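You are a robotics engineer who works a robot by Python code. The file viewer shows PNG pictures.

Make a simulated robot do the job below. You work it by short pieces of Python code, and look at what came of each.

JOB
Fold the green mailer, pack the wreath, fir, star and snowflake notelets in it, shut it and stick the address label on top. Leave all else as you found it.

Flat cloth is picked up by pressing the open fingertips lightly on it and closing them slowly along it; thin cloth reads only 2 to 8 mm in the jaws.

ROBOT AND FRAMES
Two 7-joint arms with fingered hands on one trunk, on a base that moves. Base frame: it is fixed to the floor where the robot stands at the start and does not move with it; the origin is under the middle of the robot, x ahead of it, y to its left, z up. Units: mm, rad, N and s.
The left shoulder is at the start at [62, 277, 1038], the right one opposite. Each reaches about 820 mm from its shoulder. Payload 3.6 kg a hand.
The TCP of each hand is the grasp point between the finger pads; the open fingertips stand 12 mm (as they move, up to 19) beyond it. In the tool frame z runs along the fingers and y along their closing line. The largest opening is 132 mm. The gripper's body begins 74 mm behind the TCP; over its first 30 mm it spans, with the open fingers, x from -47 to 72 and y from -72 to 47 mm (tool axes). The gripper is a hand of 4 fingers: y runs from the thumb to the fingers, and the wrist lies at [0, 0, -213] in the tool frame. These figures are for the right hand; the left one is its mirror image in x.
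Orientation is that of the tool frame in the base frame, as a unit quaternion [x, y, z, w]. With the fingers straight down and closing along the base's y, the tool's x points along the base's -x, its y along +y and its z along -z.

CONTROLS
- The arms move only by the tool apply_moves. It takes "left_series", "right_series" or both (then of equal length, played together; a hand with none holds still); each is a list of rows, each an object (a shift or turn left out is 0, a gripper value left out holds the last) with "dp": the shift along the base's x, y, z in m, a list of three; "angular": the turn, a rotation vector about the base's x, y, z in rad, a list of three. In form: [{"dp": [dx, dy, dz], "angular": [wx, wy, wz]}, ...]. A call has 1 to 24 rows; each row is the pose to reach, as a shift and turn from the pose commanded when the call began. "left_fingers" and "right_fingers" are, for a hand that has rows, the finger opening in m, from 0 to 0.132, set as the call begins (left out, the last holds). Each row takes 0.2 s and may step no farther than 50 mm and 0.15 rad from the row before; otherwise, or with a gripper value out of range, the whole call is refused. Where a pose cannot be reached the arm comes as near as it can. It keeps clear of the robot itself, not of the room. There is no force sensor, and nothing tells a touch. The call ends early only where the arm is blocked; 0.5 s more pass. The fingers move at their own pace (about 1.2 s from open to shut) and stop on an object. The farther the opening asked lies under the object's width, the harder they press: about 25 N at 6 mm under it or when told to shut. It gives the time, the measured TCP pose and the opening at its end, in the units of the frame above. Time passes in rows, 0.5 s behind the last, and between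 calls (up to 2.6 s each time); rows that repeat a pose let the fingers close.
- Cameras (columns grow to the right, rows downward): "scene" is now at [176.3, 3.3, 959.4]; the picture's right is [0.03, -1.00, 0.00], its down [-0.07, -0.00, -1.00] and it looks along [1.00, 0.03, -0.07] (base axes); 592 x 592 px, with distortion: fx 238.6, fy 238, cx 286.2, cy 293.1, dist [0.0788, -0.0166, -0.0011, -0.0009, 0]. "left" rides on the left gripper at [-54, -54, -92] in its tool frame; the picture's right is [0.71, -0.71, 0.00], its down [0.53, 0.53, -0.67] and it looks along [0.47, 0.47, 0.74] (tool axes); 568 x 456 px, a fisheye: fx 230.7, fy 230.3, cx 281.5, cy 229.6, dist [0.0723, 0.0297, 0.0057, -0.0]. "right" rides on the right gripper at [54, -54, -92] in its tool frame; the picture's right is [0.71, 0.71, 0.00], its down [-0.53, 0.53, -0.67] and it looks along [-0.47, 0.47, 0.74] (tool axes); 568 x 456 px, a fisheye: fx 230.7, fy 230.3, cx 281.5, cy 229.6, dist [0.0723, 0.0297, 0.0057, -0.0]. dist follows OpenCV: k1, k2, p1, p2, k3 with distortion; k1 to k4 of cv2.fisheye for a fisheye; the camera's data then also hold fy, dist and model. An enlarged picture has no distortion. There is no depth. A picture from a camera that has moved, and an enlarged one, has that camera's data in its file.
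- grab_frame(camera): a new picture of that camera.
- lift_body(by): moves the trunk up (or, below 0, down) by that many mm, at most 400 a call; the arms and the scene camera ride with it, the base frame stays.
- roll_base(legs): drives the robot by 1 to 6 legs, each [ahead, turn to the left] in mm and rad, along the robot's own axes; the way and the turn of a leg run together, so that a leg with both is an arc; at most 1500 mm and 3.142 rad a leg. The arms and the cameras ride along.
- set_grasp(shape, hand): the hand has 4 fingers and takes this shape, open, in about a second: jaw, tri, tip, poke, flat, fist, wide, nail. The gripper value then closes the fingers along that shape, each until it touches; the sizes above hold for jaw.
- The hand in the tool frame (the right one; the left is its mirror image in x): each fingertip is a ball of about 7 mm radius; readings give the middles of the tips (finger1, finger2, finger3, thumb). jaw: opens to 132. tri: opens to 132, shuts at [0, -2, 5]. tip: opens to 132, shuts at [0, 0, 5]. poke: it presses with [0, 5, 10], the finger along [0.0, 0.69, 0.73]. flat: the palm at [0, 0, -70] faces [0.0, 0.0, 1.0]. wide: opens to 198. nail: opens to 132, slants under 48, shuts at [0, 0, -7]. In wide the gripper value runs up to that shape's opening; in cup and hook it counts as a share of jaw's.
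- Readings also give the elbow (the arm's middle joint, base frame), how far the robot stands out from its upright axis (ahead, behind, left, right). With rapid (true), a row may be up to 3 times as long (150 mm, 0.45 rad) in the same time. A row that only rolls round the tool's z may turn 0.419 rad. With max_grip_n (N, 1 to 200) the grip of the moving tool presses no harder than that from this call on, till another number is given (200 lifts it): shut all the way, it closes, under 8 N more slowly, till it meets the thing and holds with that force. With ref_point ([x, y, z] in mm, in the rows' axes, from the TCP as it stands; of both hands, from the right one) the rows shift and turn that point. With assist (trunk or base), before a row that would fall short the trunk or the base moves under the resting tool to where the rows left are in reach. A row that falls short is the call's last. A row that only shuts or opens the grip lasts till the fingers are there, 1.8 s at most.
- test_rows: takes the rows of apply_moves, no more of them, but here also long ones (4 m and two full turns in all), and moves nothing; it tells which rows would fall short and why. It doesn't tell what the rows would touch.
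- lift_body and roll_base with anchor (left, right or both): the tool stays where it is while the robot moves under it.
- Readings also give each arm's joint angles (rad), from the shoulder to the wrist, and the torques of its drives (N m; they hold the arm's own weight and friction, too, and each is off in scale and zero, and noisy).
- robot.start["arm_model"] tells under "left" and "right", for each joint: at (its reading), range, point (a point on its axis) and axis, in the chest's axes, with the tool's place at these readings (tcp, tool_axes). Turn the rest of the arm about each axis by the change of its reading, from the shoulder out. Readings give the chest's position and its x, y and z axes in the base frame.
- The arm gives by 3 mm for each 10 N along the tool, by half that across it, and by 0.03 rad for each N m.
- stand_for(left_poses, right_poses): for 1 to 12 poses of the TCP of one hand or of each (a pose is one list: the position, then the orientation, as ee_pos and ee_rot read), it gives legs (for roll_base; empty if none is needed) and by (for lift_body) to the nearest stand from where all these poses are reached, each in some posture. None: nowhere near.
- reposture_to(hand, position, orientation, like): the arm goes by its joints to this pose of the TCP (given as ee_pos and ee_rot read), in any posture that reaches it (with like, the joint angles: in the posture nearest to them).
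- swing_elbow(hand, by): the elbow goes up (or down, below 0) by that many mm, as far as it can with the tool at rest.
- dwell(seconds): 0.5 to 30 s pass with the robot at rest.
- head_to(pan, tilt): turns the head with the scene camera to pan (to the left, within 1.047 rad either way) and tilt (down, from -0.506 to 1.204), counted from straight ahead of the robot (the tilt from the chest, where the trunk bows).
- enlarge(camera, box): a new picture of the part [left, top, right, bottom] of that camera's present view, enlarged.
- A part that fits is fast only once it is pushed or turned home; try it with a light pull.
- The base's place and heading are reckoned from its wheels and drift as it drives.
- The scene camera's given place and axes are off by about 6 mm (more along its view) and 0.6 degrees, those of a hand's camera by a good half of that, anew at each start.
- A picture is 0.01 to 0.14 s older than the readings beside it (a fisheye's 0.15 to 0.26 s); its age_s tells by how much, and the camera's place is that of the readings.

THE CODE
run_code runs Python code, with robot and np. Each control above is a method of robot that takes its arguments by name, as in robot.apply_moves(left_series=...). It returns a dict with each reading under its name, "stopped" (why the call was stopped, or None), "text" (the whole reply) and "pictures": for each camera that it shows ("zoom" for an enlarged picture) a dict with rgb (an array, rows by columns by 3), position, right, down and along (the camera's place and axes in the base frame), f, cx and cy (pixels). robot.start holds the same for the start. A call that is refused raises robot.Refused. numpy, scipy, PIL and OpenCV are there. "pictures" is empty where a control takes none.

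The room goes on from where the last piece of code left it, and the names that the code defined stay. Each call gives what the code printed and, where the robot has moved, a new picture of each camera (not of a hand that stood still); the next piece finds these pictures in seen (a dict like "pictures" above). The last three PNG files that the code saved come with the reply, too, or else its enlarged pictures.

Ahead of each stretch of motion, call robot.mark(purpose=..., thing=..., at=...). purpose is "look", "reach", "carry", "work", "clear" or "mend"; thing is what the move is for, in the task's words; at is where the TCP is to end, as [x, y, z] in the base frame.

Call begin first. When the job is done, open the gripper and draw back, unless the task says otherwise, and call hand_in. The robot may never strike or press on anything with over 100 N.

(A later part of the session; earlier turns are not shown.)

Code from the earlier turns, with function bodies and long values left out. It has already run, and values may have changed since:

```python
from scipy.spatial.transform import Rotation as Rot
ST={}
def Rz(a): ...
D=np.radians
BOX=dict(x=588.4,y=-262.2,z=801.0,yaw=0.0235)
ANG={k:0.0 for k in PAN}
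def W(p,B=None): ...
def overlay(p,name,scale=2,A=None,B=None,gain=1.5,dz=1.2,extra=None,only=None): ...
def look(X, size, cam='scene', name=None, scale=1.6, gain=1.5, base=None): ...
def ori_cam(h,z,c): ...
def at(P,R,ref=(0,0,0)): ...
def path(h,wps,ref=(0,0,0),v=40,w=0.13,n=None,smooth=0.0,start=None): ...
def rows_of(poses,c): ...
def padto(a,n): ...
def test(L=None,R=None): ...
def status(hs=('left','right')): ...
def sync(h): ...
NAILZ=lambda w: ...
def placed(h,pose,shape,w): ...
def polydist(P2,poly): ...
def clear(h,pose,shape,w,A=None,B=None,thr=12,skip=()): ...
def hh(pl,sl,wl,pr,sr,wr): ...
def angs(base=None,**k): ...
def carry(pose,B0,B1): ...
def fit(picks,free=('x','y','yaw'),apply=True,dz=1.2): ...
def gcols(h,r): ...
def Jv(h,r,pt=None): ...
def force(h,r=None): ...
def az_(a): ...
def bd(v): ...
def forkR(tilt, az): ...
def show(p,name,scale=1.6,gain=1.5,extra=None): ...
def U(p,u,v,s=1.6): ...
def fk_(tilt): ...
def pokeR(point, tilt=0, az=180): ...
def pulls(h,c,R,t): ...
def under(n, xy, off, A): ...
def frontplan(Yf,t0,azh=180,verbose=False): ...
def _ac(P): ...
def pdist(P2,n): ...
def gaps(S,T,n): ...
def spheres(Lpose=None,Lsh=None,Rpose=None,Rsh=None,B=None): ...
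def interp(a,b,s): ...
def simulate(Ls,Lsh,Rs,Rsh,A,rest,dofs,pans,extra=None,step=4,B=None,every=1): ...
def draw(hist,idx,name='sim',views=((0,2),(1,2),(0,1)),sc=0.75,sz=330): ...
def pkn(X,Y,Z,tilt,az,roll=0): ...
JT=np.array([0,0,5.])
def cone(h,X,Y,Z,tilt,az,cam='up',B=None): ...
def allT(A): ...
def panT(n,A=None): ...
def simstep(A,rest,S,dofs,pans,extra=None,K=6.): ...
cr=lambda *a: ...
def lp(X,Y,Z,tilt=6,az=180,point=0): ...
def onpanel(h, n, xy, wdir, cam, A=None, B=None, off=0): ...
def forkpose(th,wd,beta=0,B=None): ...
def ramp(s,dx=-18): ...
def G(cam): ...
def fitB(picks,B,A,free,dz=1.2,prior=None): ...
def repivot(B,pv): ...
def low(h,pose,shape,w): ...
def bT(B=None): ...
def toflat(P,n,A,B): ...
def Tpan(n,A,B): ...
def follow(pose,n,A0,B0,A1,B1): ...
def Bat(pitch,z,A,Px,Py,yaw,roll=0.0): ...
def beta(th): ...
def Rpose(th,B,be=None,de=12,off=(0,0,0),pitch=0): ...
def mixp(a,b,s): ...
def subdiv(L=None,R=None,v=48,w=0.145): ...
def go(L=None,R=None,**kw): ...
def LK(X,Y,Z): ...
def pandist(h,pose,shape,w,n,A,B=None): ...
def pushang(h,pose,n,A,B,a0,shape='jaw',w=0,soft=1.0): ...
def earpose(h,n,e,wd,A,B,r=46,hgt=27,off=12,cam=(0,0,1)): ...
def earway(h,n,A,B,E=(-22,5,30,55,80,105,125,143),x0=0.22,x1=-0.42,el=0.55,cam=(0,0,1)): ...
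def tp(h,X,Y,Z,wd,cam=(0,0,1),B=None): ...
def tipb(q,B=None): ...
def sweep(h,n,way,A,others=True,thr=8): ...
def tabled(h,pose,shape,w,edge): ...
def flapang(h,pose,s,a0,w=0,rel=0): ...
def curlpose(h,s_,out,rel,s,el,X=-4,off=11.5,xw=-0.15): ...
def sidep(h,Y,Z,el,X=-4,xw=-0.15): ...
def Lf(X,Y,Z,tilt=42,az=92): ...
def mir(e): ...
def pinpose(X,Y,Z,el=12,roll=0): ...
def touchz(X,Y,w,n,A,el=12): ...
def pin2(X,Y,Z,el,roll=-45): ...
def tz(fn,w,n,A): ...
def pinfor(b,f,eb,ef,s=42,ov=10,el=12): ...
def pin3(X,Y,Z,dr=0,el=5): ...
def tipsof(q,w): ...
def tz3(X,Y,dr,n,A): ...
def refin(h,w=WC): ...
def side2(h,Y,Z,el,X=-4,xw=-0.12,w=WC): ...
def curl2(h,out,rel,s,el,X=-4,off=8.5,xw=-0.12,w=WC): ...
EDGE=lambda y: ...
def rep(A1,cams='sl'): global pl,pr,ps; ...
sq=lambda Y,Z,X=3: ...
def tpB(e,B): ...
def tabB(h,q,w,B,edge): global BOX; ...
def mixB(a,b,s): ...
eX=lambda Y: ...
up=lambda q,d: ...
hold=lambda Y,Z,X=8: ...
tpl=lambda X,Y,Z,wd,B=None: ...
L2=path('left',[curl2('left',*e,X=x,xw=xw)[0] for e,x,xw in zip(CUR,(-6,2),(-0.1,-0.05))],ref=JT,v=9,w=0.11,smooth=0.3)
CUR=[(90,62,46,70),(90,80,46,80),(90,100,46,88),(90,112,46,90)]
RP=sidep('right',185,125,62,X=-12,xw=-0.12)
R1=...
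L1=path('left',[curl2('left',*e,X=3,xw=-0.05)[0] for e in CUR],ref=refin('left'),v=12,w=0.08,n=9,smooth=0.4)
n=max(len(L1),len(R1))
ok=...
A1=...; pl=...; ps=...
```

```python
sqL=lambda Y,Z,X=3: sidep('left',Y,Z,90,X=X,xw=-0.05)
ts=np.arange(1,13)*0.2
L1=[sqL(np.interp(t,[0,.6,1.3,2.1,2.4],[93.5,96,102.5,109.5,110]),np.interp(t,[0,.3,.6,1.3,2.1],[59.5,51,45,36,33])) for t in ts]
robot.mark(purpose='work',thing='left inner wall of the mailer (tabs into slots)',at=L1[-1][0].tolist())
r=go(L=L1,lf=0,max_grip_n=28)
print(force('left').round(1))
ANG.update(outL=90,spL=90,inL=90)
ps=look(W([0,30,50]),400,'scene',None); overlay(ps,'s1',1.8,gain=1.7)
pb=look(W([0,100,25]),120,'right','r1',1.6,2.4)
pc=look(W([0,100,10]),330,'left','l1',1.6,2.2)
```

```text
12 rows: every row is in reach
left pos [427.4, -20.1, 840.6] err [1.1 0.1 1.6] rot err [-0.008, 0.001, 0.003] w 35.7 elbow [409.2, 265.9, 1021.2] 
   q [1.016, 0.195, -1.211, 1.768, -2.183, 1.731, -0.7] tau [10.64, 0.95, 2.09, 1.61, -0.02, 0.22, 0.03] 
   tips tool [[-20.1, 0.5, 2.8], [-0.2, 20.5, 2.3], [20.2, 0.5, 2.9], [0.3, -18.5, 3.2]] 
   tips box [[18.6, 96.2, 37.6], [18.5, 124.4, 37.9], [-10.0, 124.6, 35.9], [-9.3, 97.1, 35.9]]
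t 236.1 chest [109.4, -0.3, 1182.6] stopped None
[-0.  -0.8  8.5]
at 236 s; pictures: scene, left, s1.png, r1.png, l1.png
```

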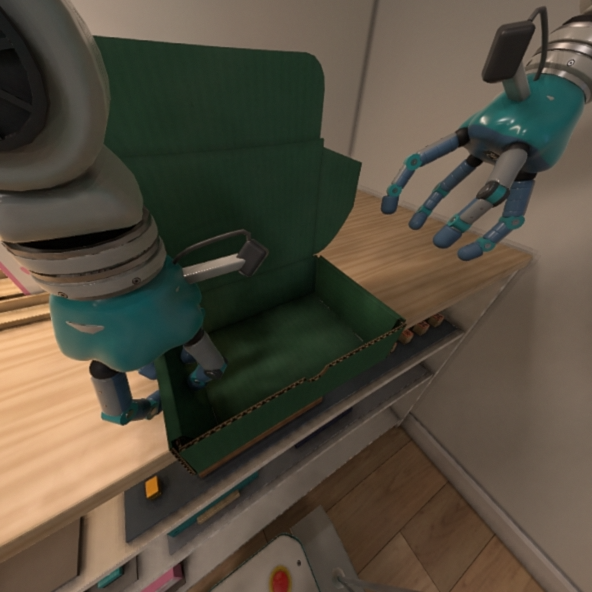

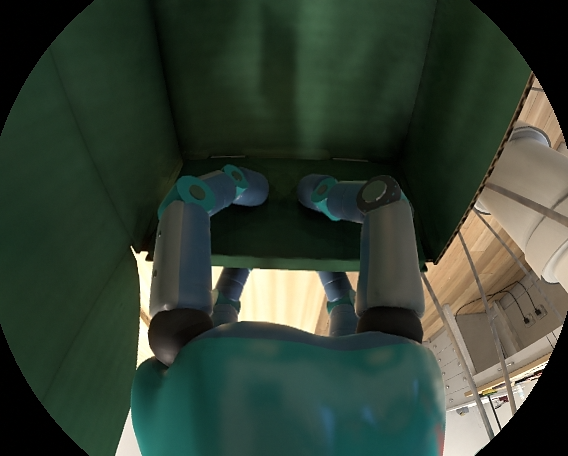

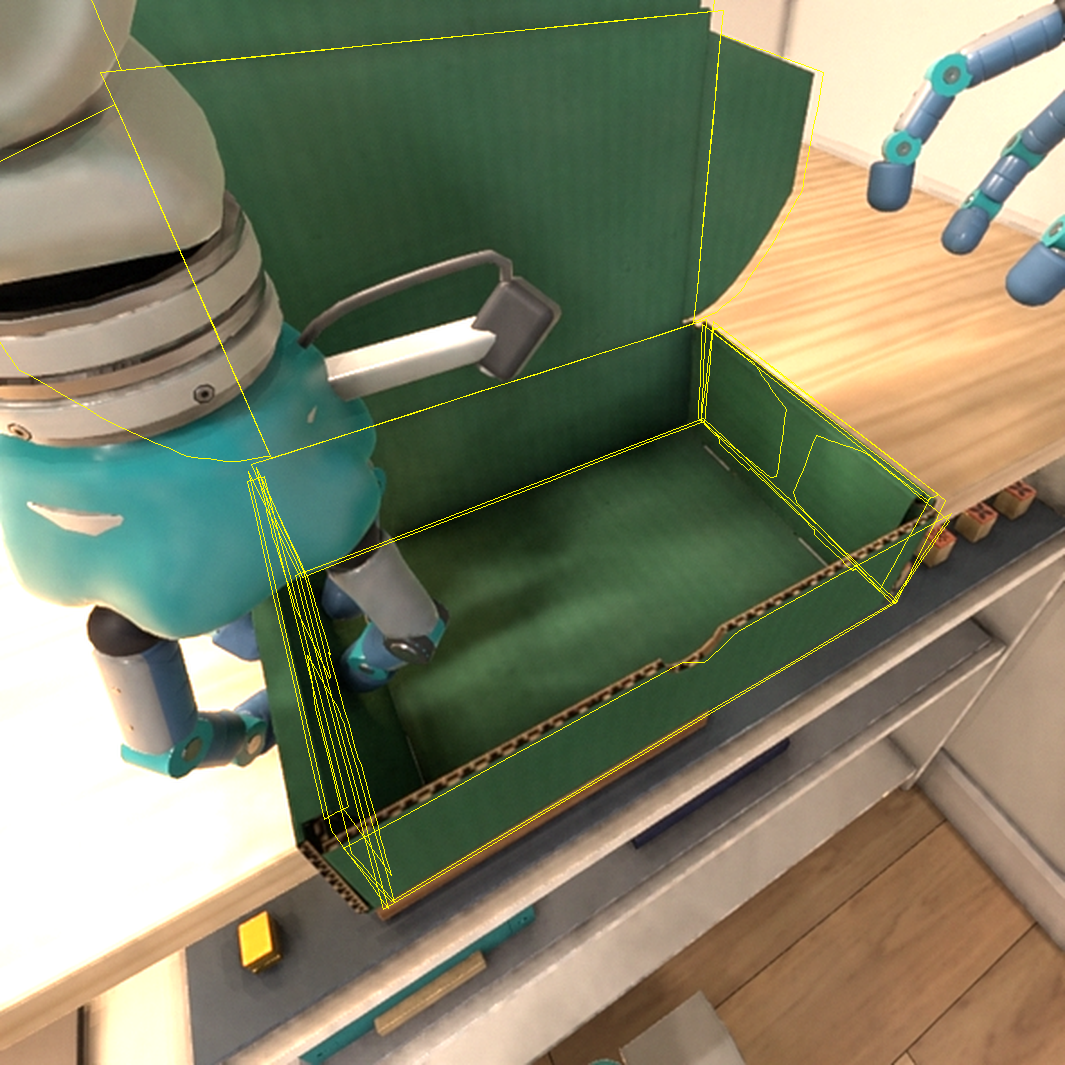

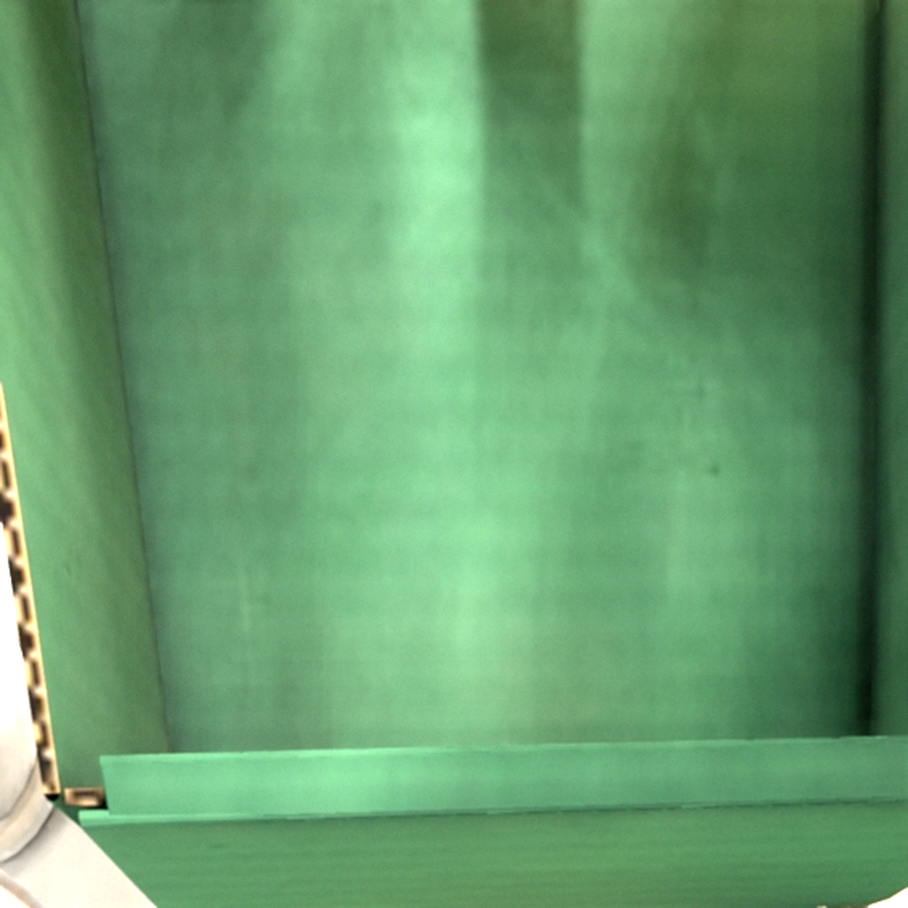

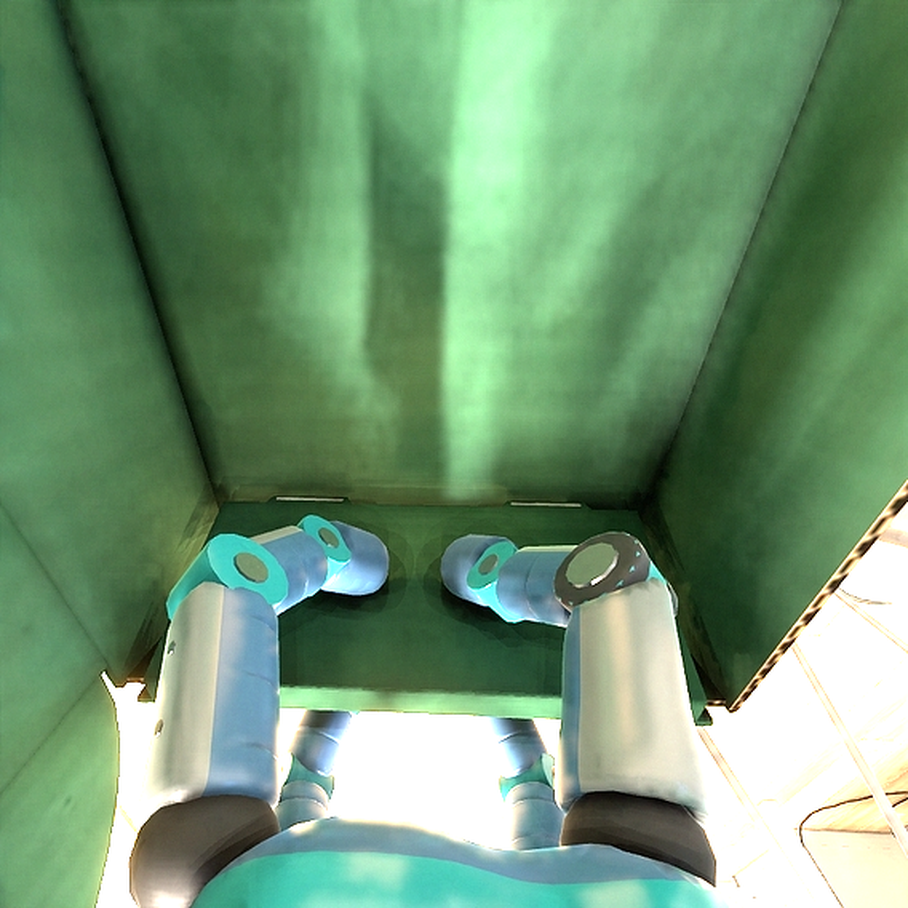

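```python
L1=[sqL(111,36),sqL(112,38),sqL(113,38),sqL(114,37.5),sqL(114.5,37)]
r=go(L=L1,lf=0,max_grip_n=36)
print(force('left').round(1))
ps=look(W([-10,100,20]),170,'scene','s1',1.6,2.4)
pc=look(W([0,100,10]),260,'left','l1',1.6,2.0)
```

```text
5 rows: every row is in reach
left pos [427.4, -16.5, 843.9] err [ 1.2 -0.8  0.9] rot err [-0.003, 0.003, 0.006] w 31.1 elbow [410.8, 271.4, 1025.5] 
   q [1.018, 0.206, -1.208, 1.785, -2.173, 1.744, -0.695] tau [12.36, -0.86, 3.15, 2.43, -0.08, -0.13, 0.03] 
   tips tool [[-12.9, 0.3, -0.1], [-0.3, 13.0, 0.7], [14.1, 0.0, 0.1], [0.2, -13.0, -0.3]] 
   tips box [[13.3, 104.8, 43.5], [13.3, 122.7, 42.6], [-6.1, 123.6, 42.3], [-5.4, 104.5, 42.8]]
t 238.3 chest [109.6, -0.2, 1182.6] stopped None
[0.1 0.9 4.4]
at 238 s; pictures: scene, left, s1.png, l1.png
```

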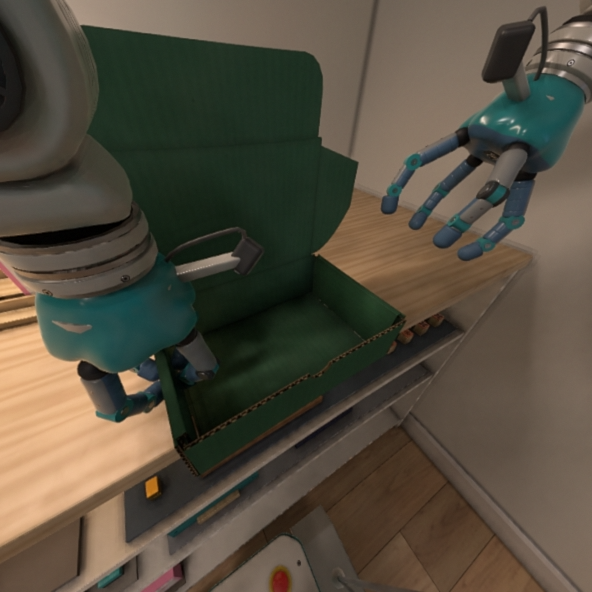

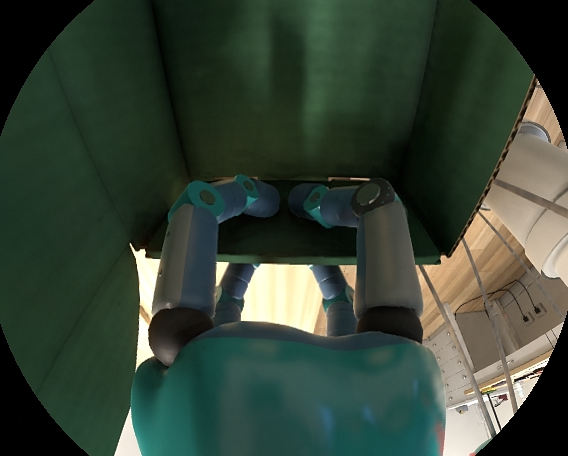

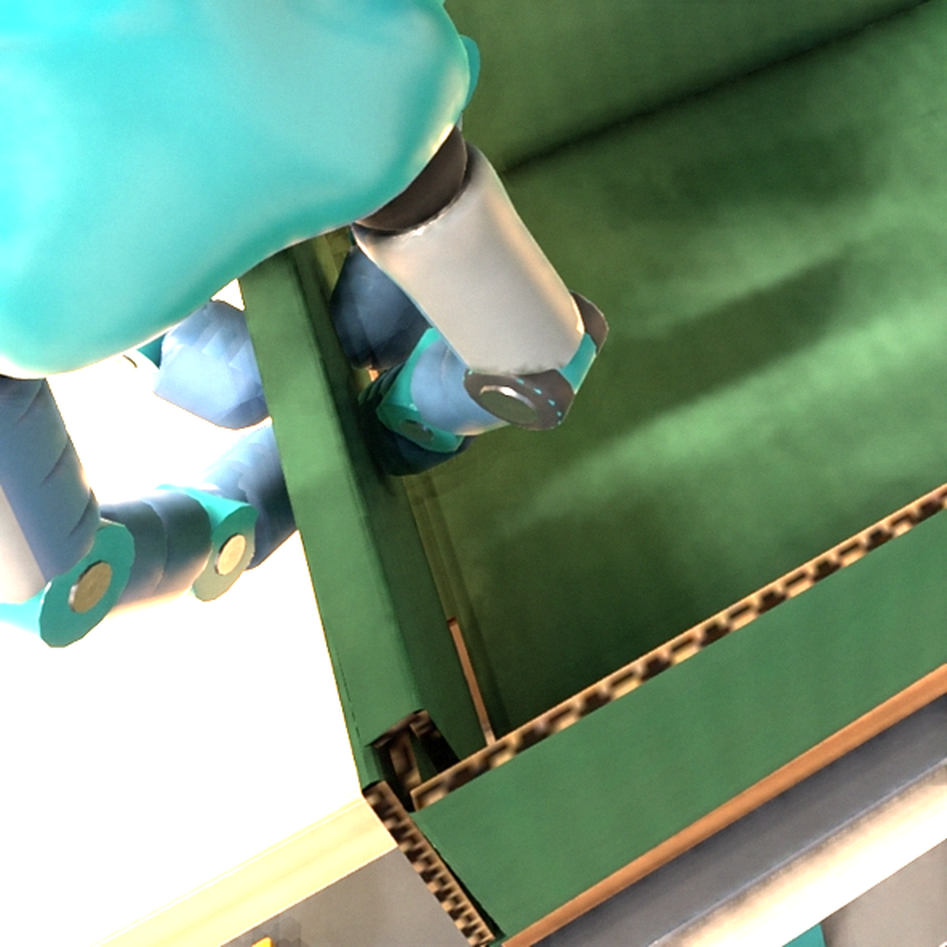

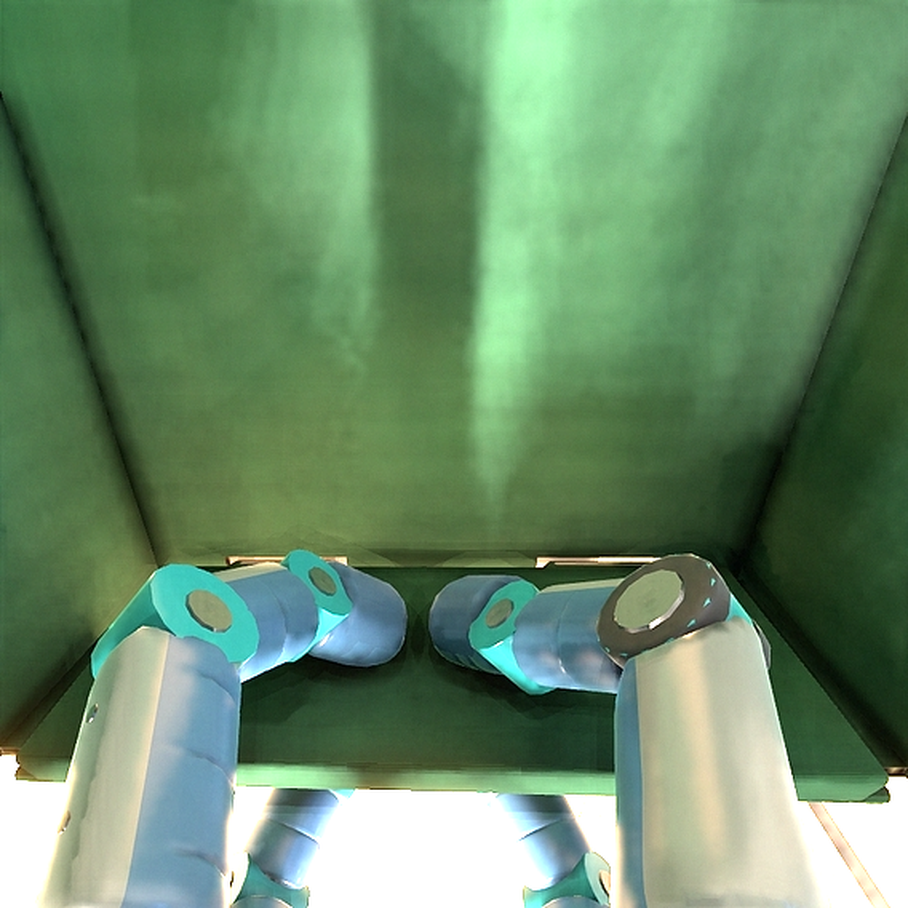

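```python
r=go(L=[sqL(114.5,32),sqL(114.5,28),sqL(114.5,24)])
print(force('left').round(1))
ps=look(W([-30,105,20]),120,'scene','s1',1.6,2.6)
pc=look(W([0,104,5]),200,'left','l1',1.6,2.0)
```

```text
3 rows: every row is in reach
left pos [426.0, -18.1, 837.7] err [-0.2 -2.4  7.7] rot err [-0.008, -0.004, 0.003] w 31.8 elbow [407.9, 272.3, 1020.7] 
   q [1.012, 0.204, -1.22, 1.775, -2.189, 1.724, -0.698] tau [7.8, -0.01, -0.9, -0.09, 0.04, -0.73, 0.06] 
   tips tool [[-12.9, 0.3, -0.1], [-0.1, 14.9, 0.2], [14.1, 0.0, 0.1], [0.2, -11.5, 0.2]] 
   tips box [[11.8, 103.2, 37.4], [13.1, 122.6, 37.0], [-7.5, 122.0, 36.0], [-5.7, 104.1, 36.1]]
t 239.3 chest [108.7, 0.1, 1182.2] stopped None
[-0.3  3.7 21.6]
at 239 s; pictures: scene, left, s1.png, l1.png
```

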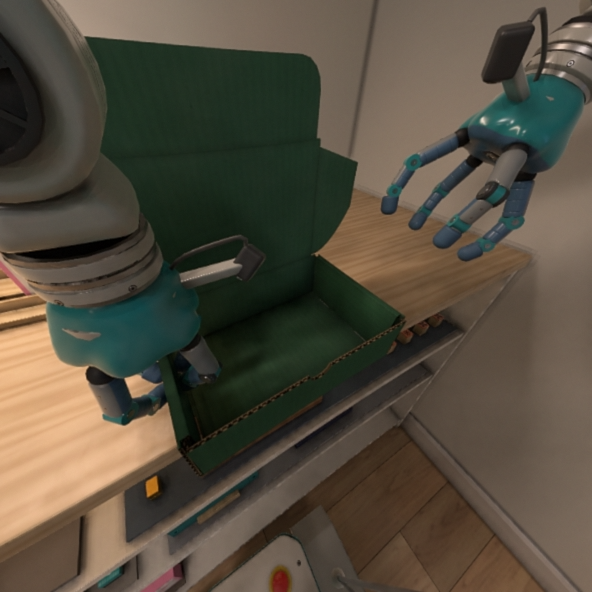

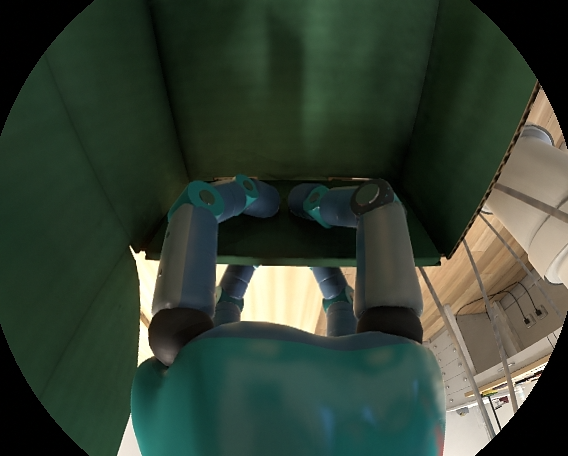

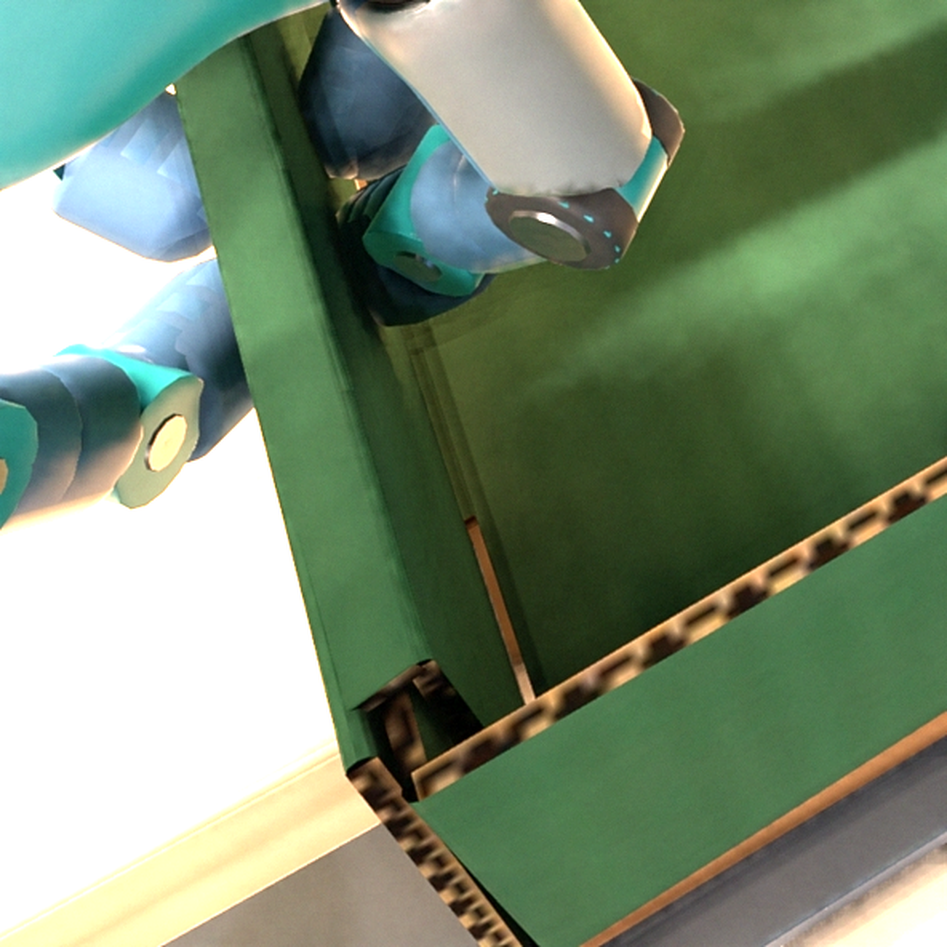

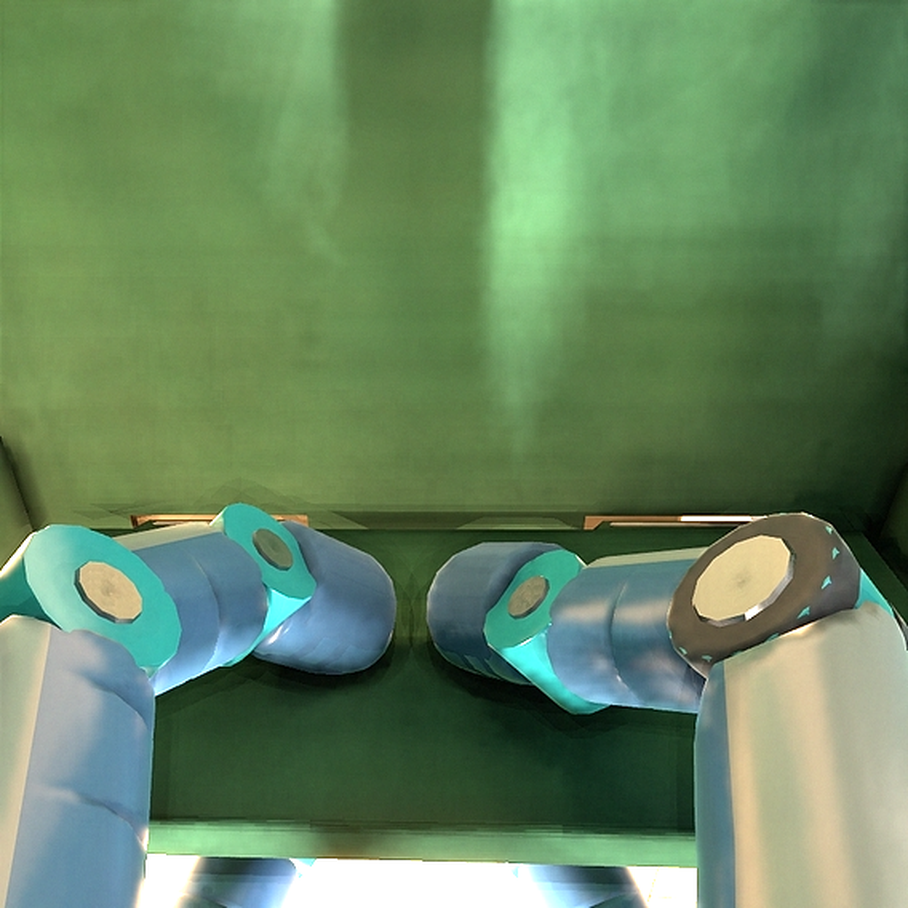

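```python
B0=dict(BOX,y=BOX['y']+3); BN=dict(B0,x=495.,y=-165.,yaw=0.0)
L0=sqL(113.5,32); ss=np.linspace(0,1,7)[1:]; ss=ss*ss*(3-2*ss)
LL=[L0]+[carry(L0,B0,mixB(B0,BN,s)) for s in ss]
Rnow=ST['cmd_right']; print(clear('right',Rnow,'jaw',84,B=BN,thr=40),hh(LL[-1],'jaw',20,Rnow,'jaw',84))
robot.mark(purpose='carry',thing='mailer (fully onto the table)',at=LL[-1][0].tolist())
r=go(L=LL)
BOX.update(BN)
ps=look(W([0,0,50]),360,'scene',None); overlay(ps,'s1',1.8,gain=1.7)
```

```text
{} (126.3, 'cam', 'f1')
7 rows: every row is in reach
left pos [497.4, -55.0, 838.8] err [-0.3 -0.5  0.8] rot err [-0.002, -0.001, 0.008] w 31.9 elbow [417.0, 222.7, 1045.2] 
   q [1.122, 0.084, -1.168, 1.398, -2.15, 1.632, -0.93] tau [13.86, 0.05, 3.02, 2.28, -0.16, -0.18, 0.07] 
   tips tool [[-12.9, 0.3, -0.1], [-0.1, 14.9, 0.2], [14.1, 0.0, 0.1], [0.3, -12.9, -0.4]] 
   tips box [[82.0, 64.1, 38.4], [83.6, 83.4, 38.1], [63.1, 83.4, 37.2], [63.3, 64.5, 37.7]]
t 241.1 chest [110.1, -0.6, 1182.5] stopped None
at 241 s; pictures: scene, left, s1.png
```

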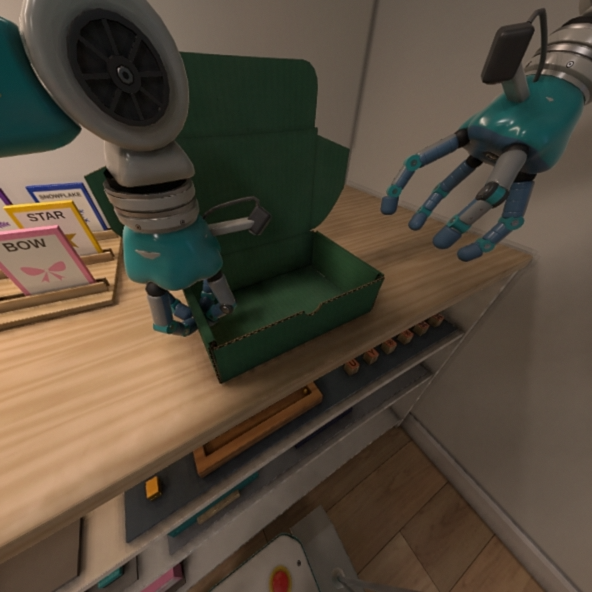

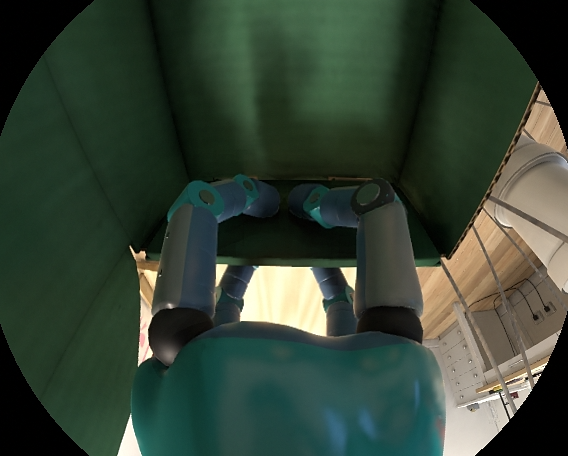

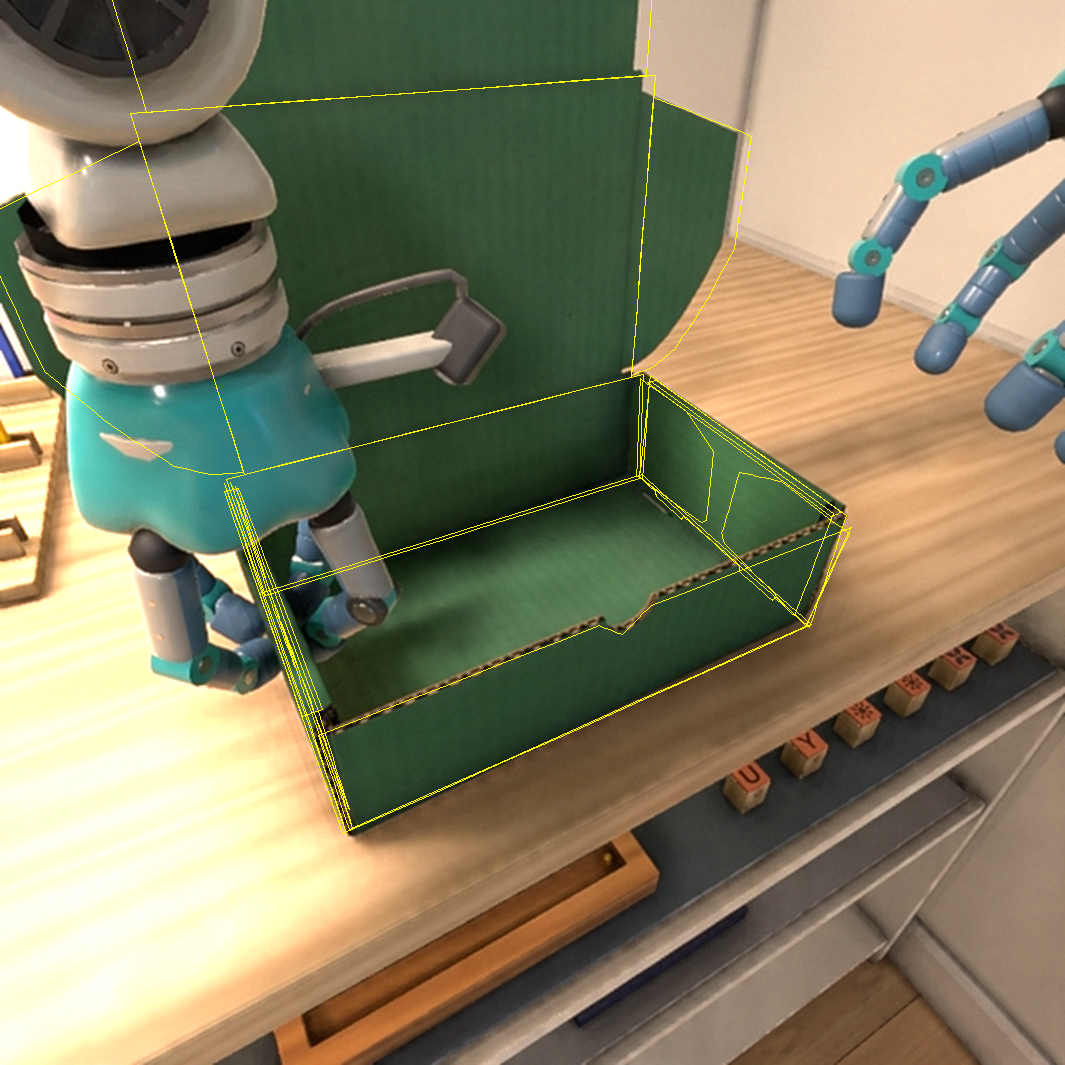

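```python
CARDS={'wreath':((660.7,233.1),(653,158.3)),'bow':((653.3,129.1),(644.1,55.5)),'fir':((748.9,224.7),(741.4,150.8)),'star':((740.5,121.6),(732.9,47.6)),'fern':((836.5,216.6),(830.3,143.6)),'snowflake':((830.6,113.7),(823.3,40.6))}
NR=np.array([np.cos(-0.102),np.sin(-0.102),0]); TR=np.array([-NR[1],NR[0],0]); ZZ=np.array([0,0,1.])
def cmid(n): a,b=np.array(CARDS[n]); return np.r_[(a+b)/2,909.6]+4.5*NR
def cardR(lean,side=0):
    wd=-np.sin(D(lean))*NR+np.cos(D(lean))*(np.sin(D(side))*TR+np.cos(D(side))*ZZ); return ori_cam('left',-wd,-NR)
def cardpose(P,lean,side=0): return at(P,cardR(lean,side),JT)
sh=np.array([151,276,1210.])
def tst(q):
    t=robot.test_rows(left_series=rows_of([mixp(ST['cmd_left'],q,s) for s in (0.25,0.5,0.75,1)],ST['cmd_left']))['text'].split('\n')[0]; return t[:260]
for n,opts in [('wreath',[(3,0)]),('fir',[(3,0),(10,0)]),('star',[(8,0),(12,0),(8,15),(15,15)]),('snowflake',[(20,15),(25,20),(30,20),(35,15),(40,15)])]:
    for lean,side in opts:
        q=cardpose(cmid(n)-[0,0,12],lean,side); wr=q[0]+q[1]@[0,0,-213]; print(n,lean,side,wr.round(),round(np.linalg.norm(wr-sh)),tst(q))
```

```text
wreath 3 0 [ 650.  196. 1115.] 514 left hand would fall short: row 4 (row 4: joint 7 at its end (1 is at the shoulder); short by 19.0 mm and 0.105 rad; another posture of the arm reaches the last pose; with assist the robot looks for a place from which the rows are in reach)
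fir 3 0 [ 738.  188. 1115.] 601 left hand would fall short: row 4 (row 4: joint 7 at its end (1 is at the shoulder); short by 64.0 mm and 0.297 rad; another posture of the arm reaches the last pose; with assist the robot looks for a place from which the rows are in reach)
fir 10 0 [ 712.  191. 1112.] 576 left hand would fall short: row 4 (row 4: joint 7 at its end (1 is at the shoulder); short by 48.0 mm and 0.227 rad; another posture of the arm reaches the last pose; with assist the robot looks for a place from which the rows are in reach)
star 8 0 [ 711.   87. 1113.] 599 left hand would fall short: row 4 (row 4: joint 7 at its end (1 is at the shoulder); short by 39.0 mm and 0.227 rad; another posture of the arm reaches the last pose; with assist the robot looks for a place from which the rows are in reach)
star 12 0 [ 696.   89. 1111.] 585 left hand would fall short: row 4 (row 4: joint 7 at its end (1 is at the shoulder); short by 28.0 mm and 0.175 rad; another posture of the arm reaches the last pose; with assist the robot looks for a place from which the rows are in reach)
star 8 15 [ 717.  143. 1106.] 590 left hand would fall short: row 4 (row 4: joint 7 at its end (1 is at the shoulder); short by 40.0 mm and 0.244 rad; another posture of the arm reaches the last pose; with assist the robot looks for a place from which the rows are in reach)
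star 15 15 [ 691.  144. 1101.] 566 left hand would fall short: row 4 (row 4: joint 7 at its end (1 is at the shoulder); short by 25.0 mm and 0.14 rad; another posture of the arm reaches the last pose; with assist the robot looks for a place from which the rows are in reach)
snowflake 20 15 [ 763.  137. 1095.] 638 left hand would fall short: row 4 (row 4: joint 7 at its end (1 is at the shoulder); short by 70.0 mm and 0.314 rad; no clear posture reaches the last pose from here; it does with the base 100.0 mm ahead and 0.0 to the left; with assist the robot looks for a p
snowflake 25 20 [ 747.  153. 1083.] 621 left hand would fall short: row 4 (row 4: joint 7 at its end (1 is at the shoulder); short by 56.0 mm and 0.262 rad; the last pose is in reach with the trunk moved by -100.0 mm; with assist the robot looks for a place from which the rows are in reach)
snowflake 30 20 [ 730.  152. 1075.] 607 left hand would fall short: row 4 (row 4: joint 7 at its end (1 is at the shoulder); short by 40.0 mm and 0.192 rad; the last pose is in reach with the trunk moved by -50.0 mm; with assist the robot looks for a place from which the rows are in reach)
snowflake 35 15 [ 712.  135. 1070.] 595 left hand would fall short: row 4 (row 4: joint 7 at its end (1 is at the shoulder); short by 24.0 mm and 0.105 rad; another posture of the arm reaches the last pose; with assist the robot looks for a place from which the rows are in reach)
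snowflake 40 15 [ 696.  134. 1059.] 584 left hand would fall short: row 4 (row 4: joint 7 at its end (1 is at the shoulder); short by 6.0 mm and 0.035 rad; another posture of the arm reaches the last pose; with assist the robot looks for a place from which the rows are in reach)
at 241 s; pictures: scene
```

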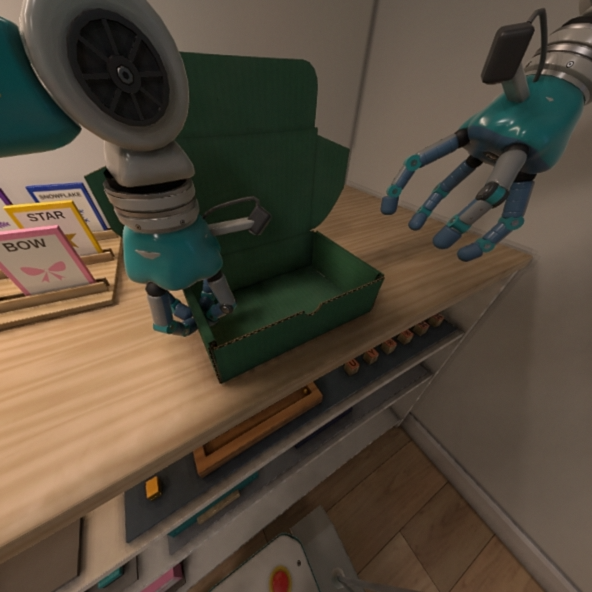

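```python
def cardR(lean,side=0):
    wd=-np.sin(D(lean))*NR+np.cos(D(lean))*(np.sin(D(side))*TR+np.cos(D(side))*ZZ); return ori_cam('left',-wd,NR)
for n,opts in [('wreath',[(3,0)]),('fir',[(3,0),(8,0),(12,0)]),('star',[(5,0),(8,0),(12,0)]),('snowflake',[(20,0),(24,0),(27,0),(30,0),(33,0),(36,0)])]:
    for lean,side in opts:
        q=cardpose(cmid(n)-[0,0,12],lean,side); wr=q[0]+q[1]@[0,0,-213]; print(n,lean,side,wr.round(),round(np.linalg.norm(wr-sh)),tst(q)[:230].replace('left hand would fall short:',''))
for lean in (10,20,26):
    q=cardpose(cmid('snowflake')-[0,0,12],lean,0); print(lean,robot.stand_for(left_poses=[list(q[0])+list(Rot.from_matrix(q[1]).as_quat())])['text'][:300])
```

```text
wreath 3 0 [ 650.  196. 1115.] 514 every row is in reach
fir 3 0 [ 738.  188. 1115.] 601 every row is in reach
fir 8 0 [ 719.  190. 1113.] 583 every row is in reach
fir 12 0 [ 705.  192. 1111.] 569 every row is in reach
star 5 0 [ 722.   86. 1115.] 610  row 4 (row 4: the arm is stretched; short by 12.0 mm and 0.07 rad; the last pose is in reach with the trunk moved by -50.0 mm; with assist the robot looks for a place from which the rows are in reach)
star 8 0 [ 711.   87. 1113.] 599 every row is in reach
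star 12 0 [ 696.   89. 1111.] 585 every row is in reach
snowflake 20 0 [ 757.   84. 1102.] 645  row 4 (row 4: the arm is stretched; short by 71.0 mm and 0.279 rad; no clear posture reaches the last pose from here; it does with the base 100.0 mm ahead and 0.0 to the left; with assist the robot look
snowflake 24 0 [ 743.   86. 1097.] 632  row 4 (row 4: the arm is stretched; short by 51.0 mm and 0.209 rad; no clear posture reaches the last pose from here; it does with the base 100.0 mm ahead and 0.0 to the left; with assist the robot look
snowflake 27 0 [ 733.   87. 1092.] 623  row 4 (row 4: the arm is stretched; short by 36.0 mm and 0.14 rad; the last pose is in reach with the trunk moved by -150.0 mm; with assist the robot looks for a place from which the rows are in reach)
snowflake 30 0 [ 723.   88. 1086.] 615  row 4 (row 4: the arm is stretched; short by 21.0 mm and 0.087 rad; the last pose is in reach with the trunk moved by -50.0 mm; with assist the robot looks for a place from which the rows are in reach)
snowflake 33 0 [ 713.   89. 1080.] 607  row 4 (row 4: the arm is stretched; short by 6.0 mm and 0.017 rad; the last pose is in reach with the trunk moved by -50.0 mm; with assist the robot looks for a place from which the rows are in reach)
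snowflake 36 0 [ 704.   90. 1074.] 599 every row is in reach
10 legs: [[0.0, -1.571]]
by: 0.0
20 legs: [[-75.0, 0.0], [0.0, -1.047]]
by: 0.0
26 legs: [[-75.0, 0.0], [0.0, -1.047]]
by: 0.0
at 241 s; pictures: scene
```

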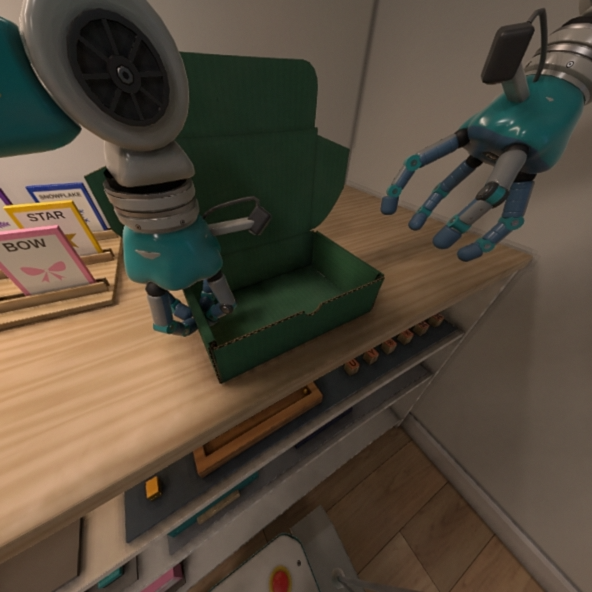

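```python
Pw=cmid('wreath'); qpre=cardpose(Pw+[0,0,24],3)
way=[sqL(111,60),sqL(114,100),at(np.array([530,60,935.]),Rot.from_rotvec([0,0,0.5]).as_matrix()@sqL(0,0)[1],JT),at(np.array([620,165,945.]),Rot.from_rotvec([0,0,1.25]).as_matrix()@sqL(0,0)[1],JT),qpre]
LL=[sqL(111,34)]+path('left',way,ref=JT,v=42,smooth=0.6,start=sqL(111,34))
for i,q in enumerate(LL): print((q[0]+q[1]@JT).round(),clear('left',q,'jaw',36,thr=10))
robot.mark(purpose='reach',thing='wreath notelet',at=cardpose(Pw-[0,0,12],3)[0].tolist())
r=go(L=LL,lf=36,max_grip_n=6)
r=robot.head_to(pan=-0.05,tilt=0.55); ST['r']=r
```

```text
[498. -54. 835.] {'efL:f3': 9.7, 'efL:th': 8.7, 'ebL:f1': 8.7, 'ebL:f2': 9.7, 'outL:f2': 7.2, 'outL:f3': 7.2, 'inL:f1': 5.2, 'inL:th': 5.2}
[498. -51. 875.] {'outL:th': 9.8, 'spL:f1': 5.5, 'spL:th': 4.5, 'inL:f1': 5.5, 'inL:th': 4.5}
[502. -37. 902.] {}
[510. -10. 913.] {}
[518.  19. 922.] {'dL:f1': 6.4}
[527.  46. 931.] {}
[539.  70. 936.] {}
[554.  88. 938.] {}
[570. 106. 939.] {}
[585. 125. 941.] {}
[601. 143. 943.] {}
[618. 161. 943.] {}
[638. 178. 940.] {}
[661. 195. 934.] {}
14 rows: every row is in reach
left pos [661.7, 194.1, 938.4] err [ 0.6 -1.2 -0.2] rot err [-0.001, -0.001, 0.004] w 34.4 elbow [433.4, 389.0, 1127.0] 
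   q [1.215, 0.653, -0.967, 1.318, -1.874, 1.644, -0.061] tau [16.59, 4.88, 3.13, 0.56, -0.08, -0.06, 0.03] 
   tips tool [[-14.8, 0.0, 1.0], [-0.1, 15.5, 0.1], [10.6, -0.4, -0.7], [-0.1, -15.8, 0.5]] 
   tips box [[178.2, 368.5, 137.0], [157.0, 371.1, 136.7], [158.7, 352.1, 137.7], [176.8, 347.0, 137.5]]
t 245.3 chest [110.1, -0.1, 1180.9] stopped None
at 247 s; pictures: scene, left
```

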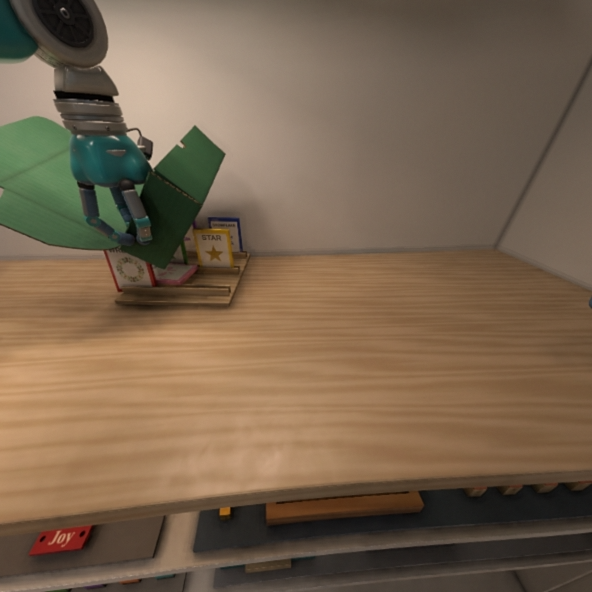

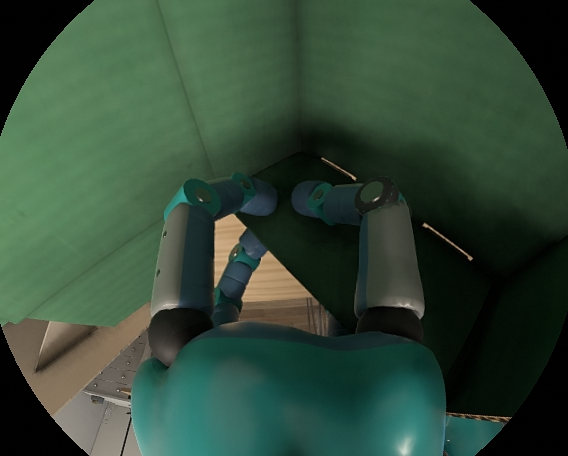

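```python
status(['left']); print(force('left').round(1))
p1=look(np.array([700,150,880.]),200,'scene','s1',1.8,1.8)
p2=look(np.array([700,220,960.]),330,'scene','s2',1.8,1.8)
pl=G('left'); show(pl,'l1')
```

```text
left pos [661.3, 193.6, 938.2] err [ 0.2 -1.7 -0.4] rot err [-0.002, 0.001, 0.006] w 35.5 elbow [433.4, 389.0, 1127.0] 
   q [1.213, 0.653, -0.967, 1.319, -1.874, 1.646, -0.058] tau [16.4, 4.53, 3.44, 0.72, -0.16, -0.09, 0.03] 
   tips tool [[-14.0, 0.3, -0.4], [-0.1, 15.5, 0.1], [13.1, 0.4, -0.8], [-0.1, -15.1, 0.5]] 
   tips box [[176.9, 367.7, 138.1], [156.5, 370.6, 136.5], [155.9, 350.6, 137.5], [176.0, 347.0, 137.3]]
t 246.6 chest [110.1, -0.0, 1180.9] stopped None
[-1.1 -0.   5. ]
at 247 s; pictures: s1.png, s2.png, l1.png
```

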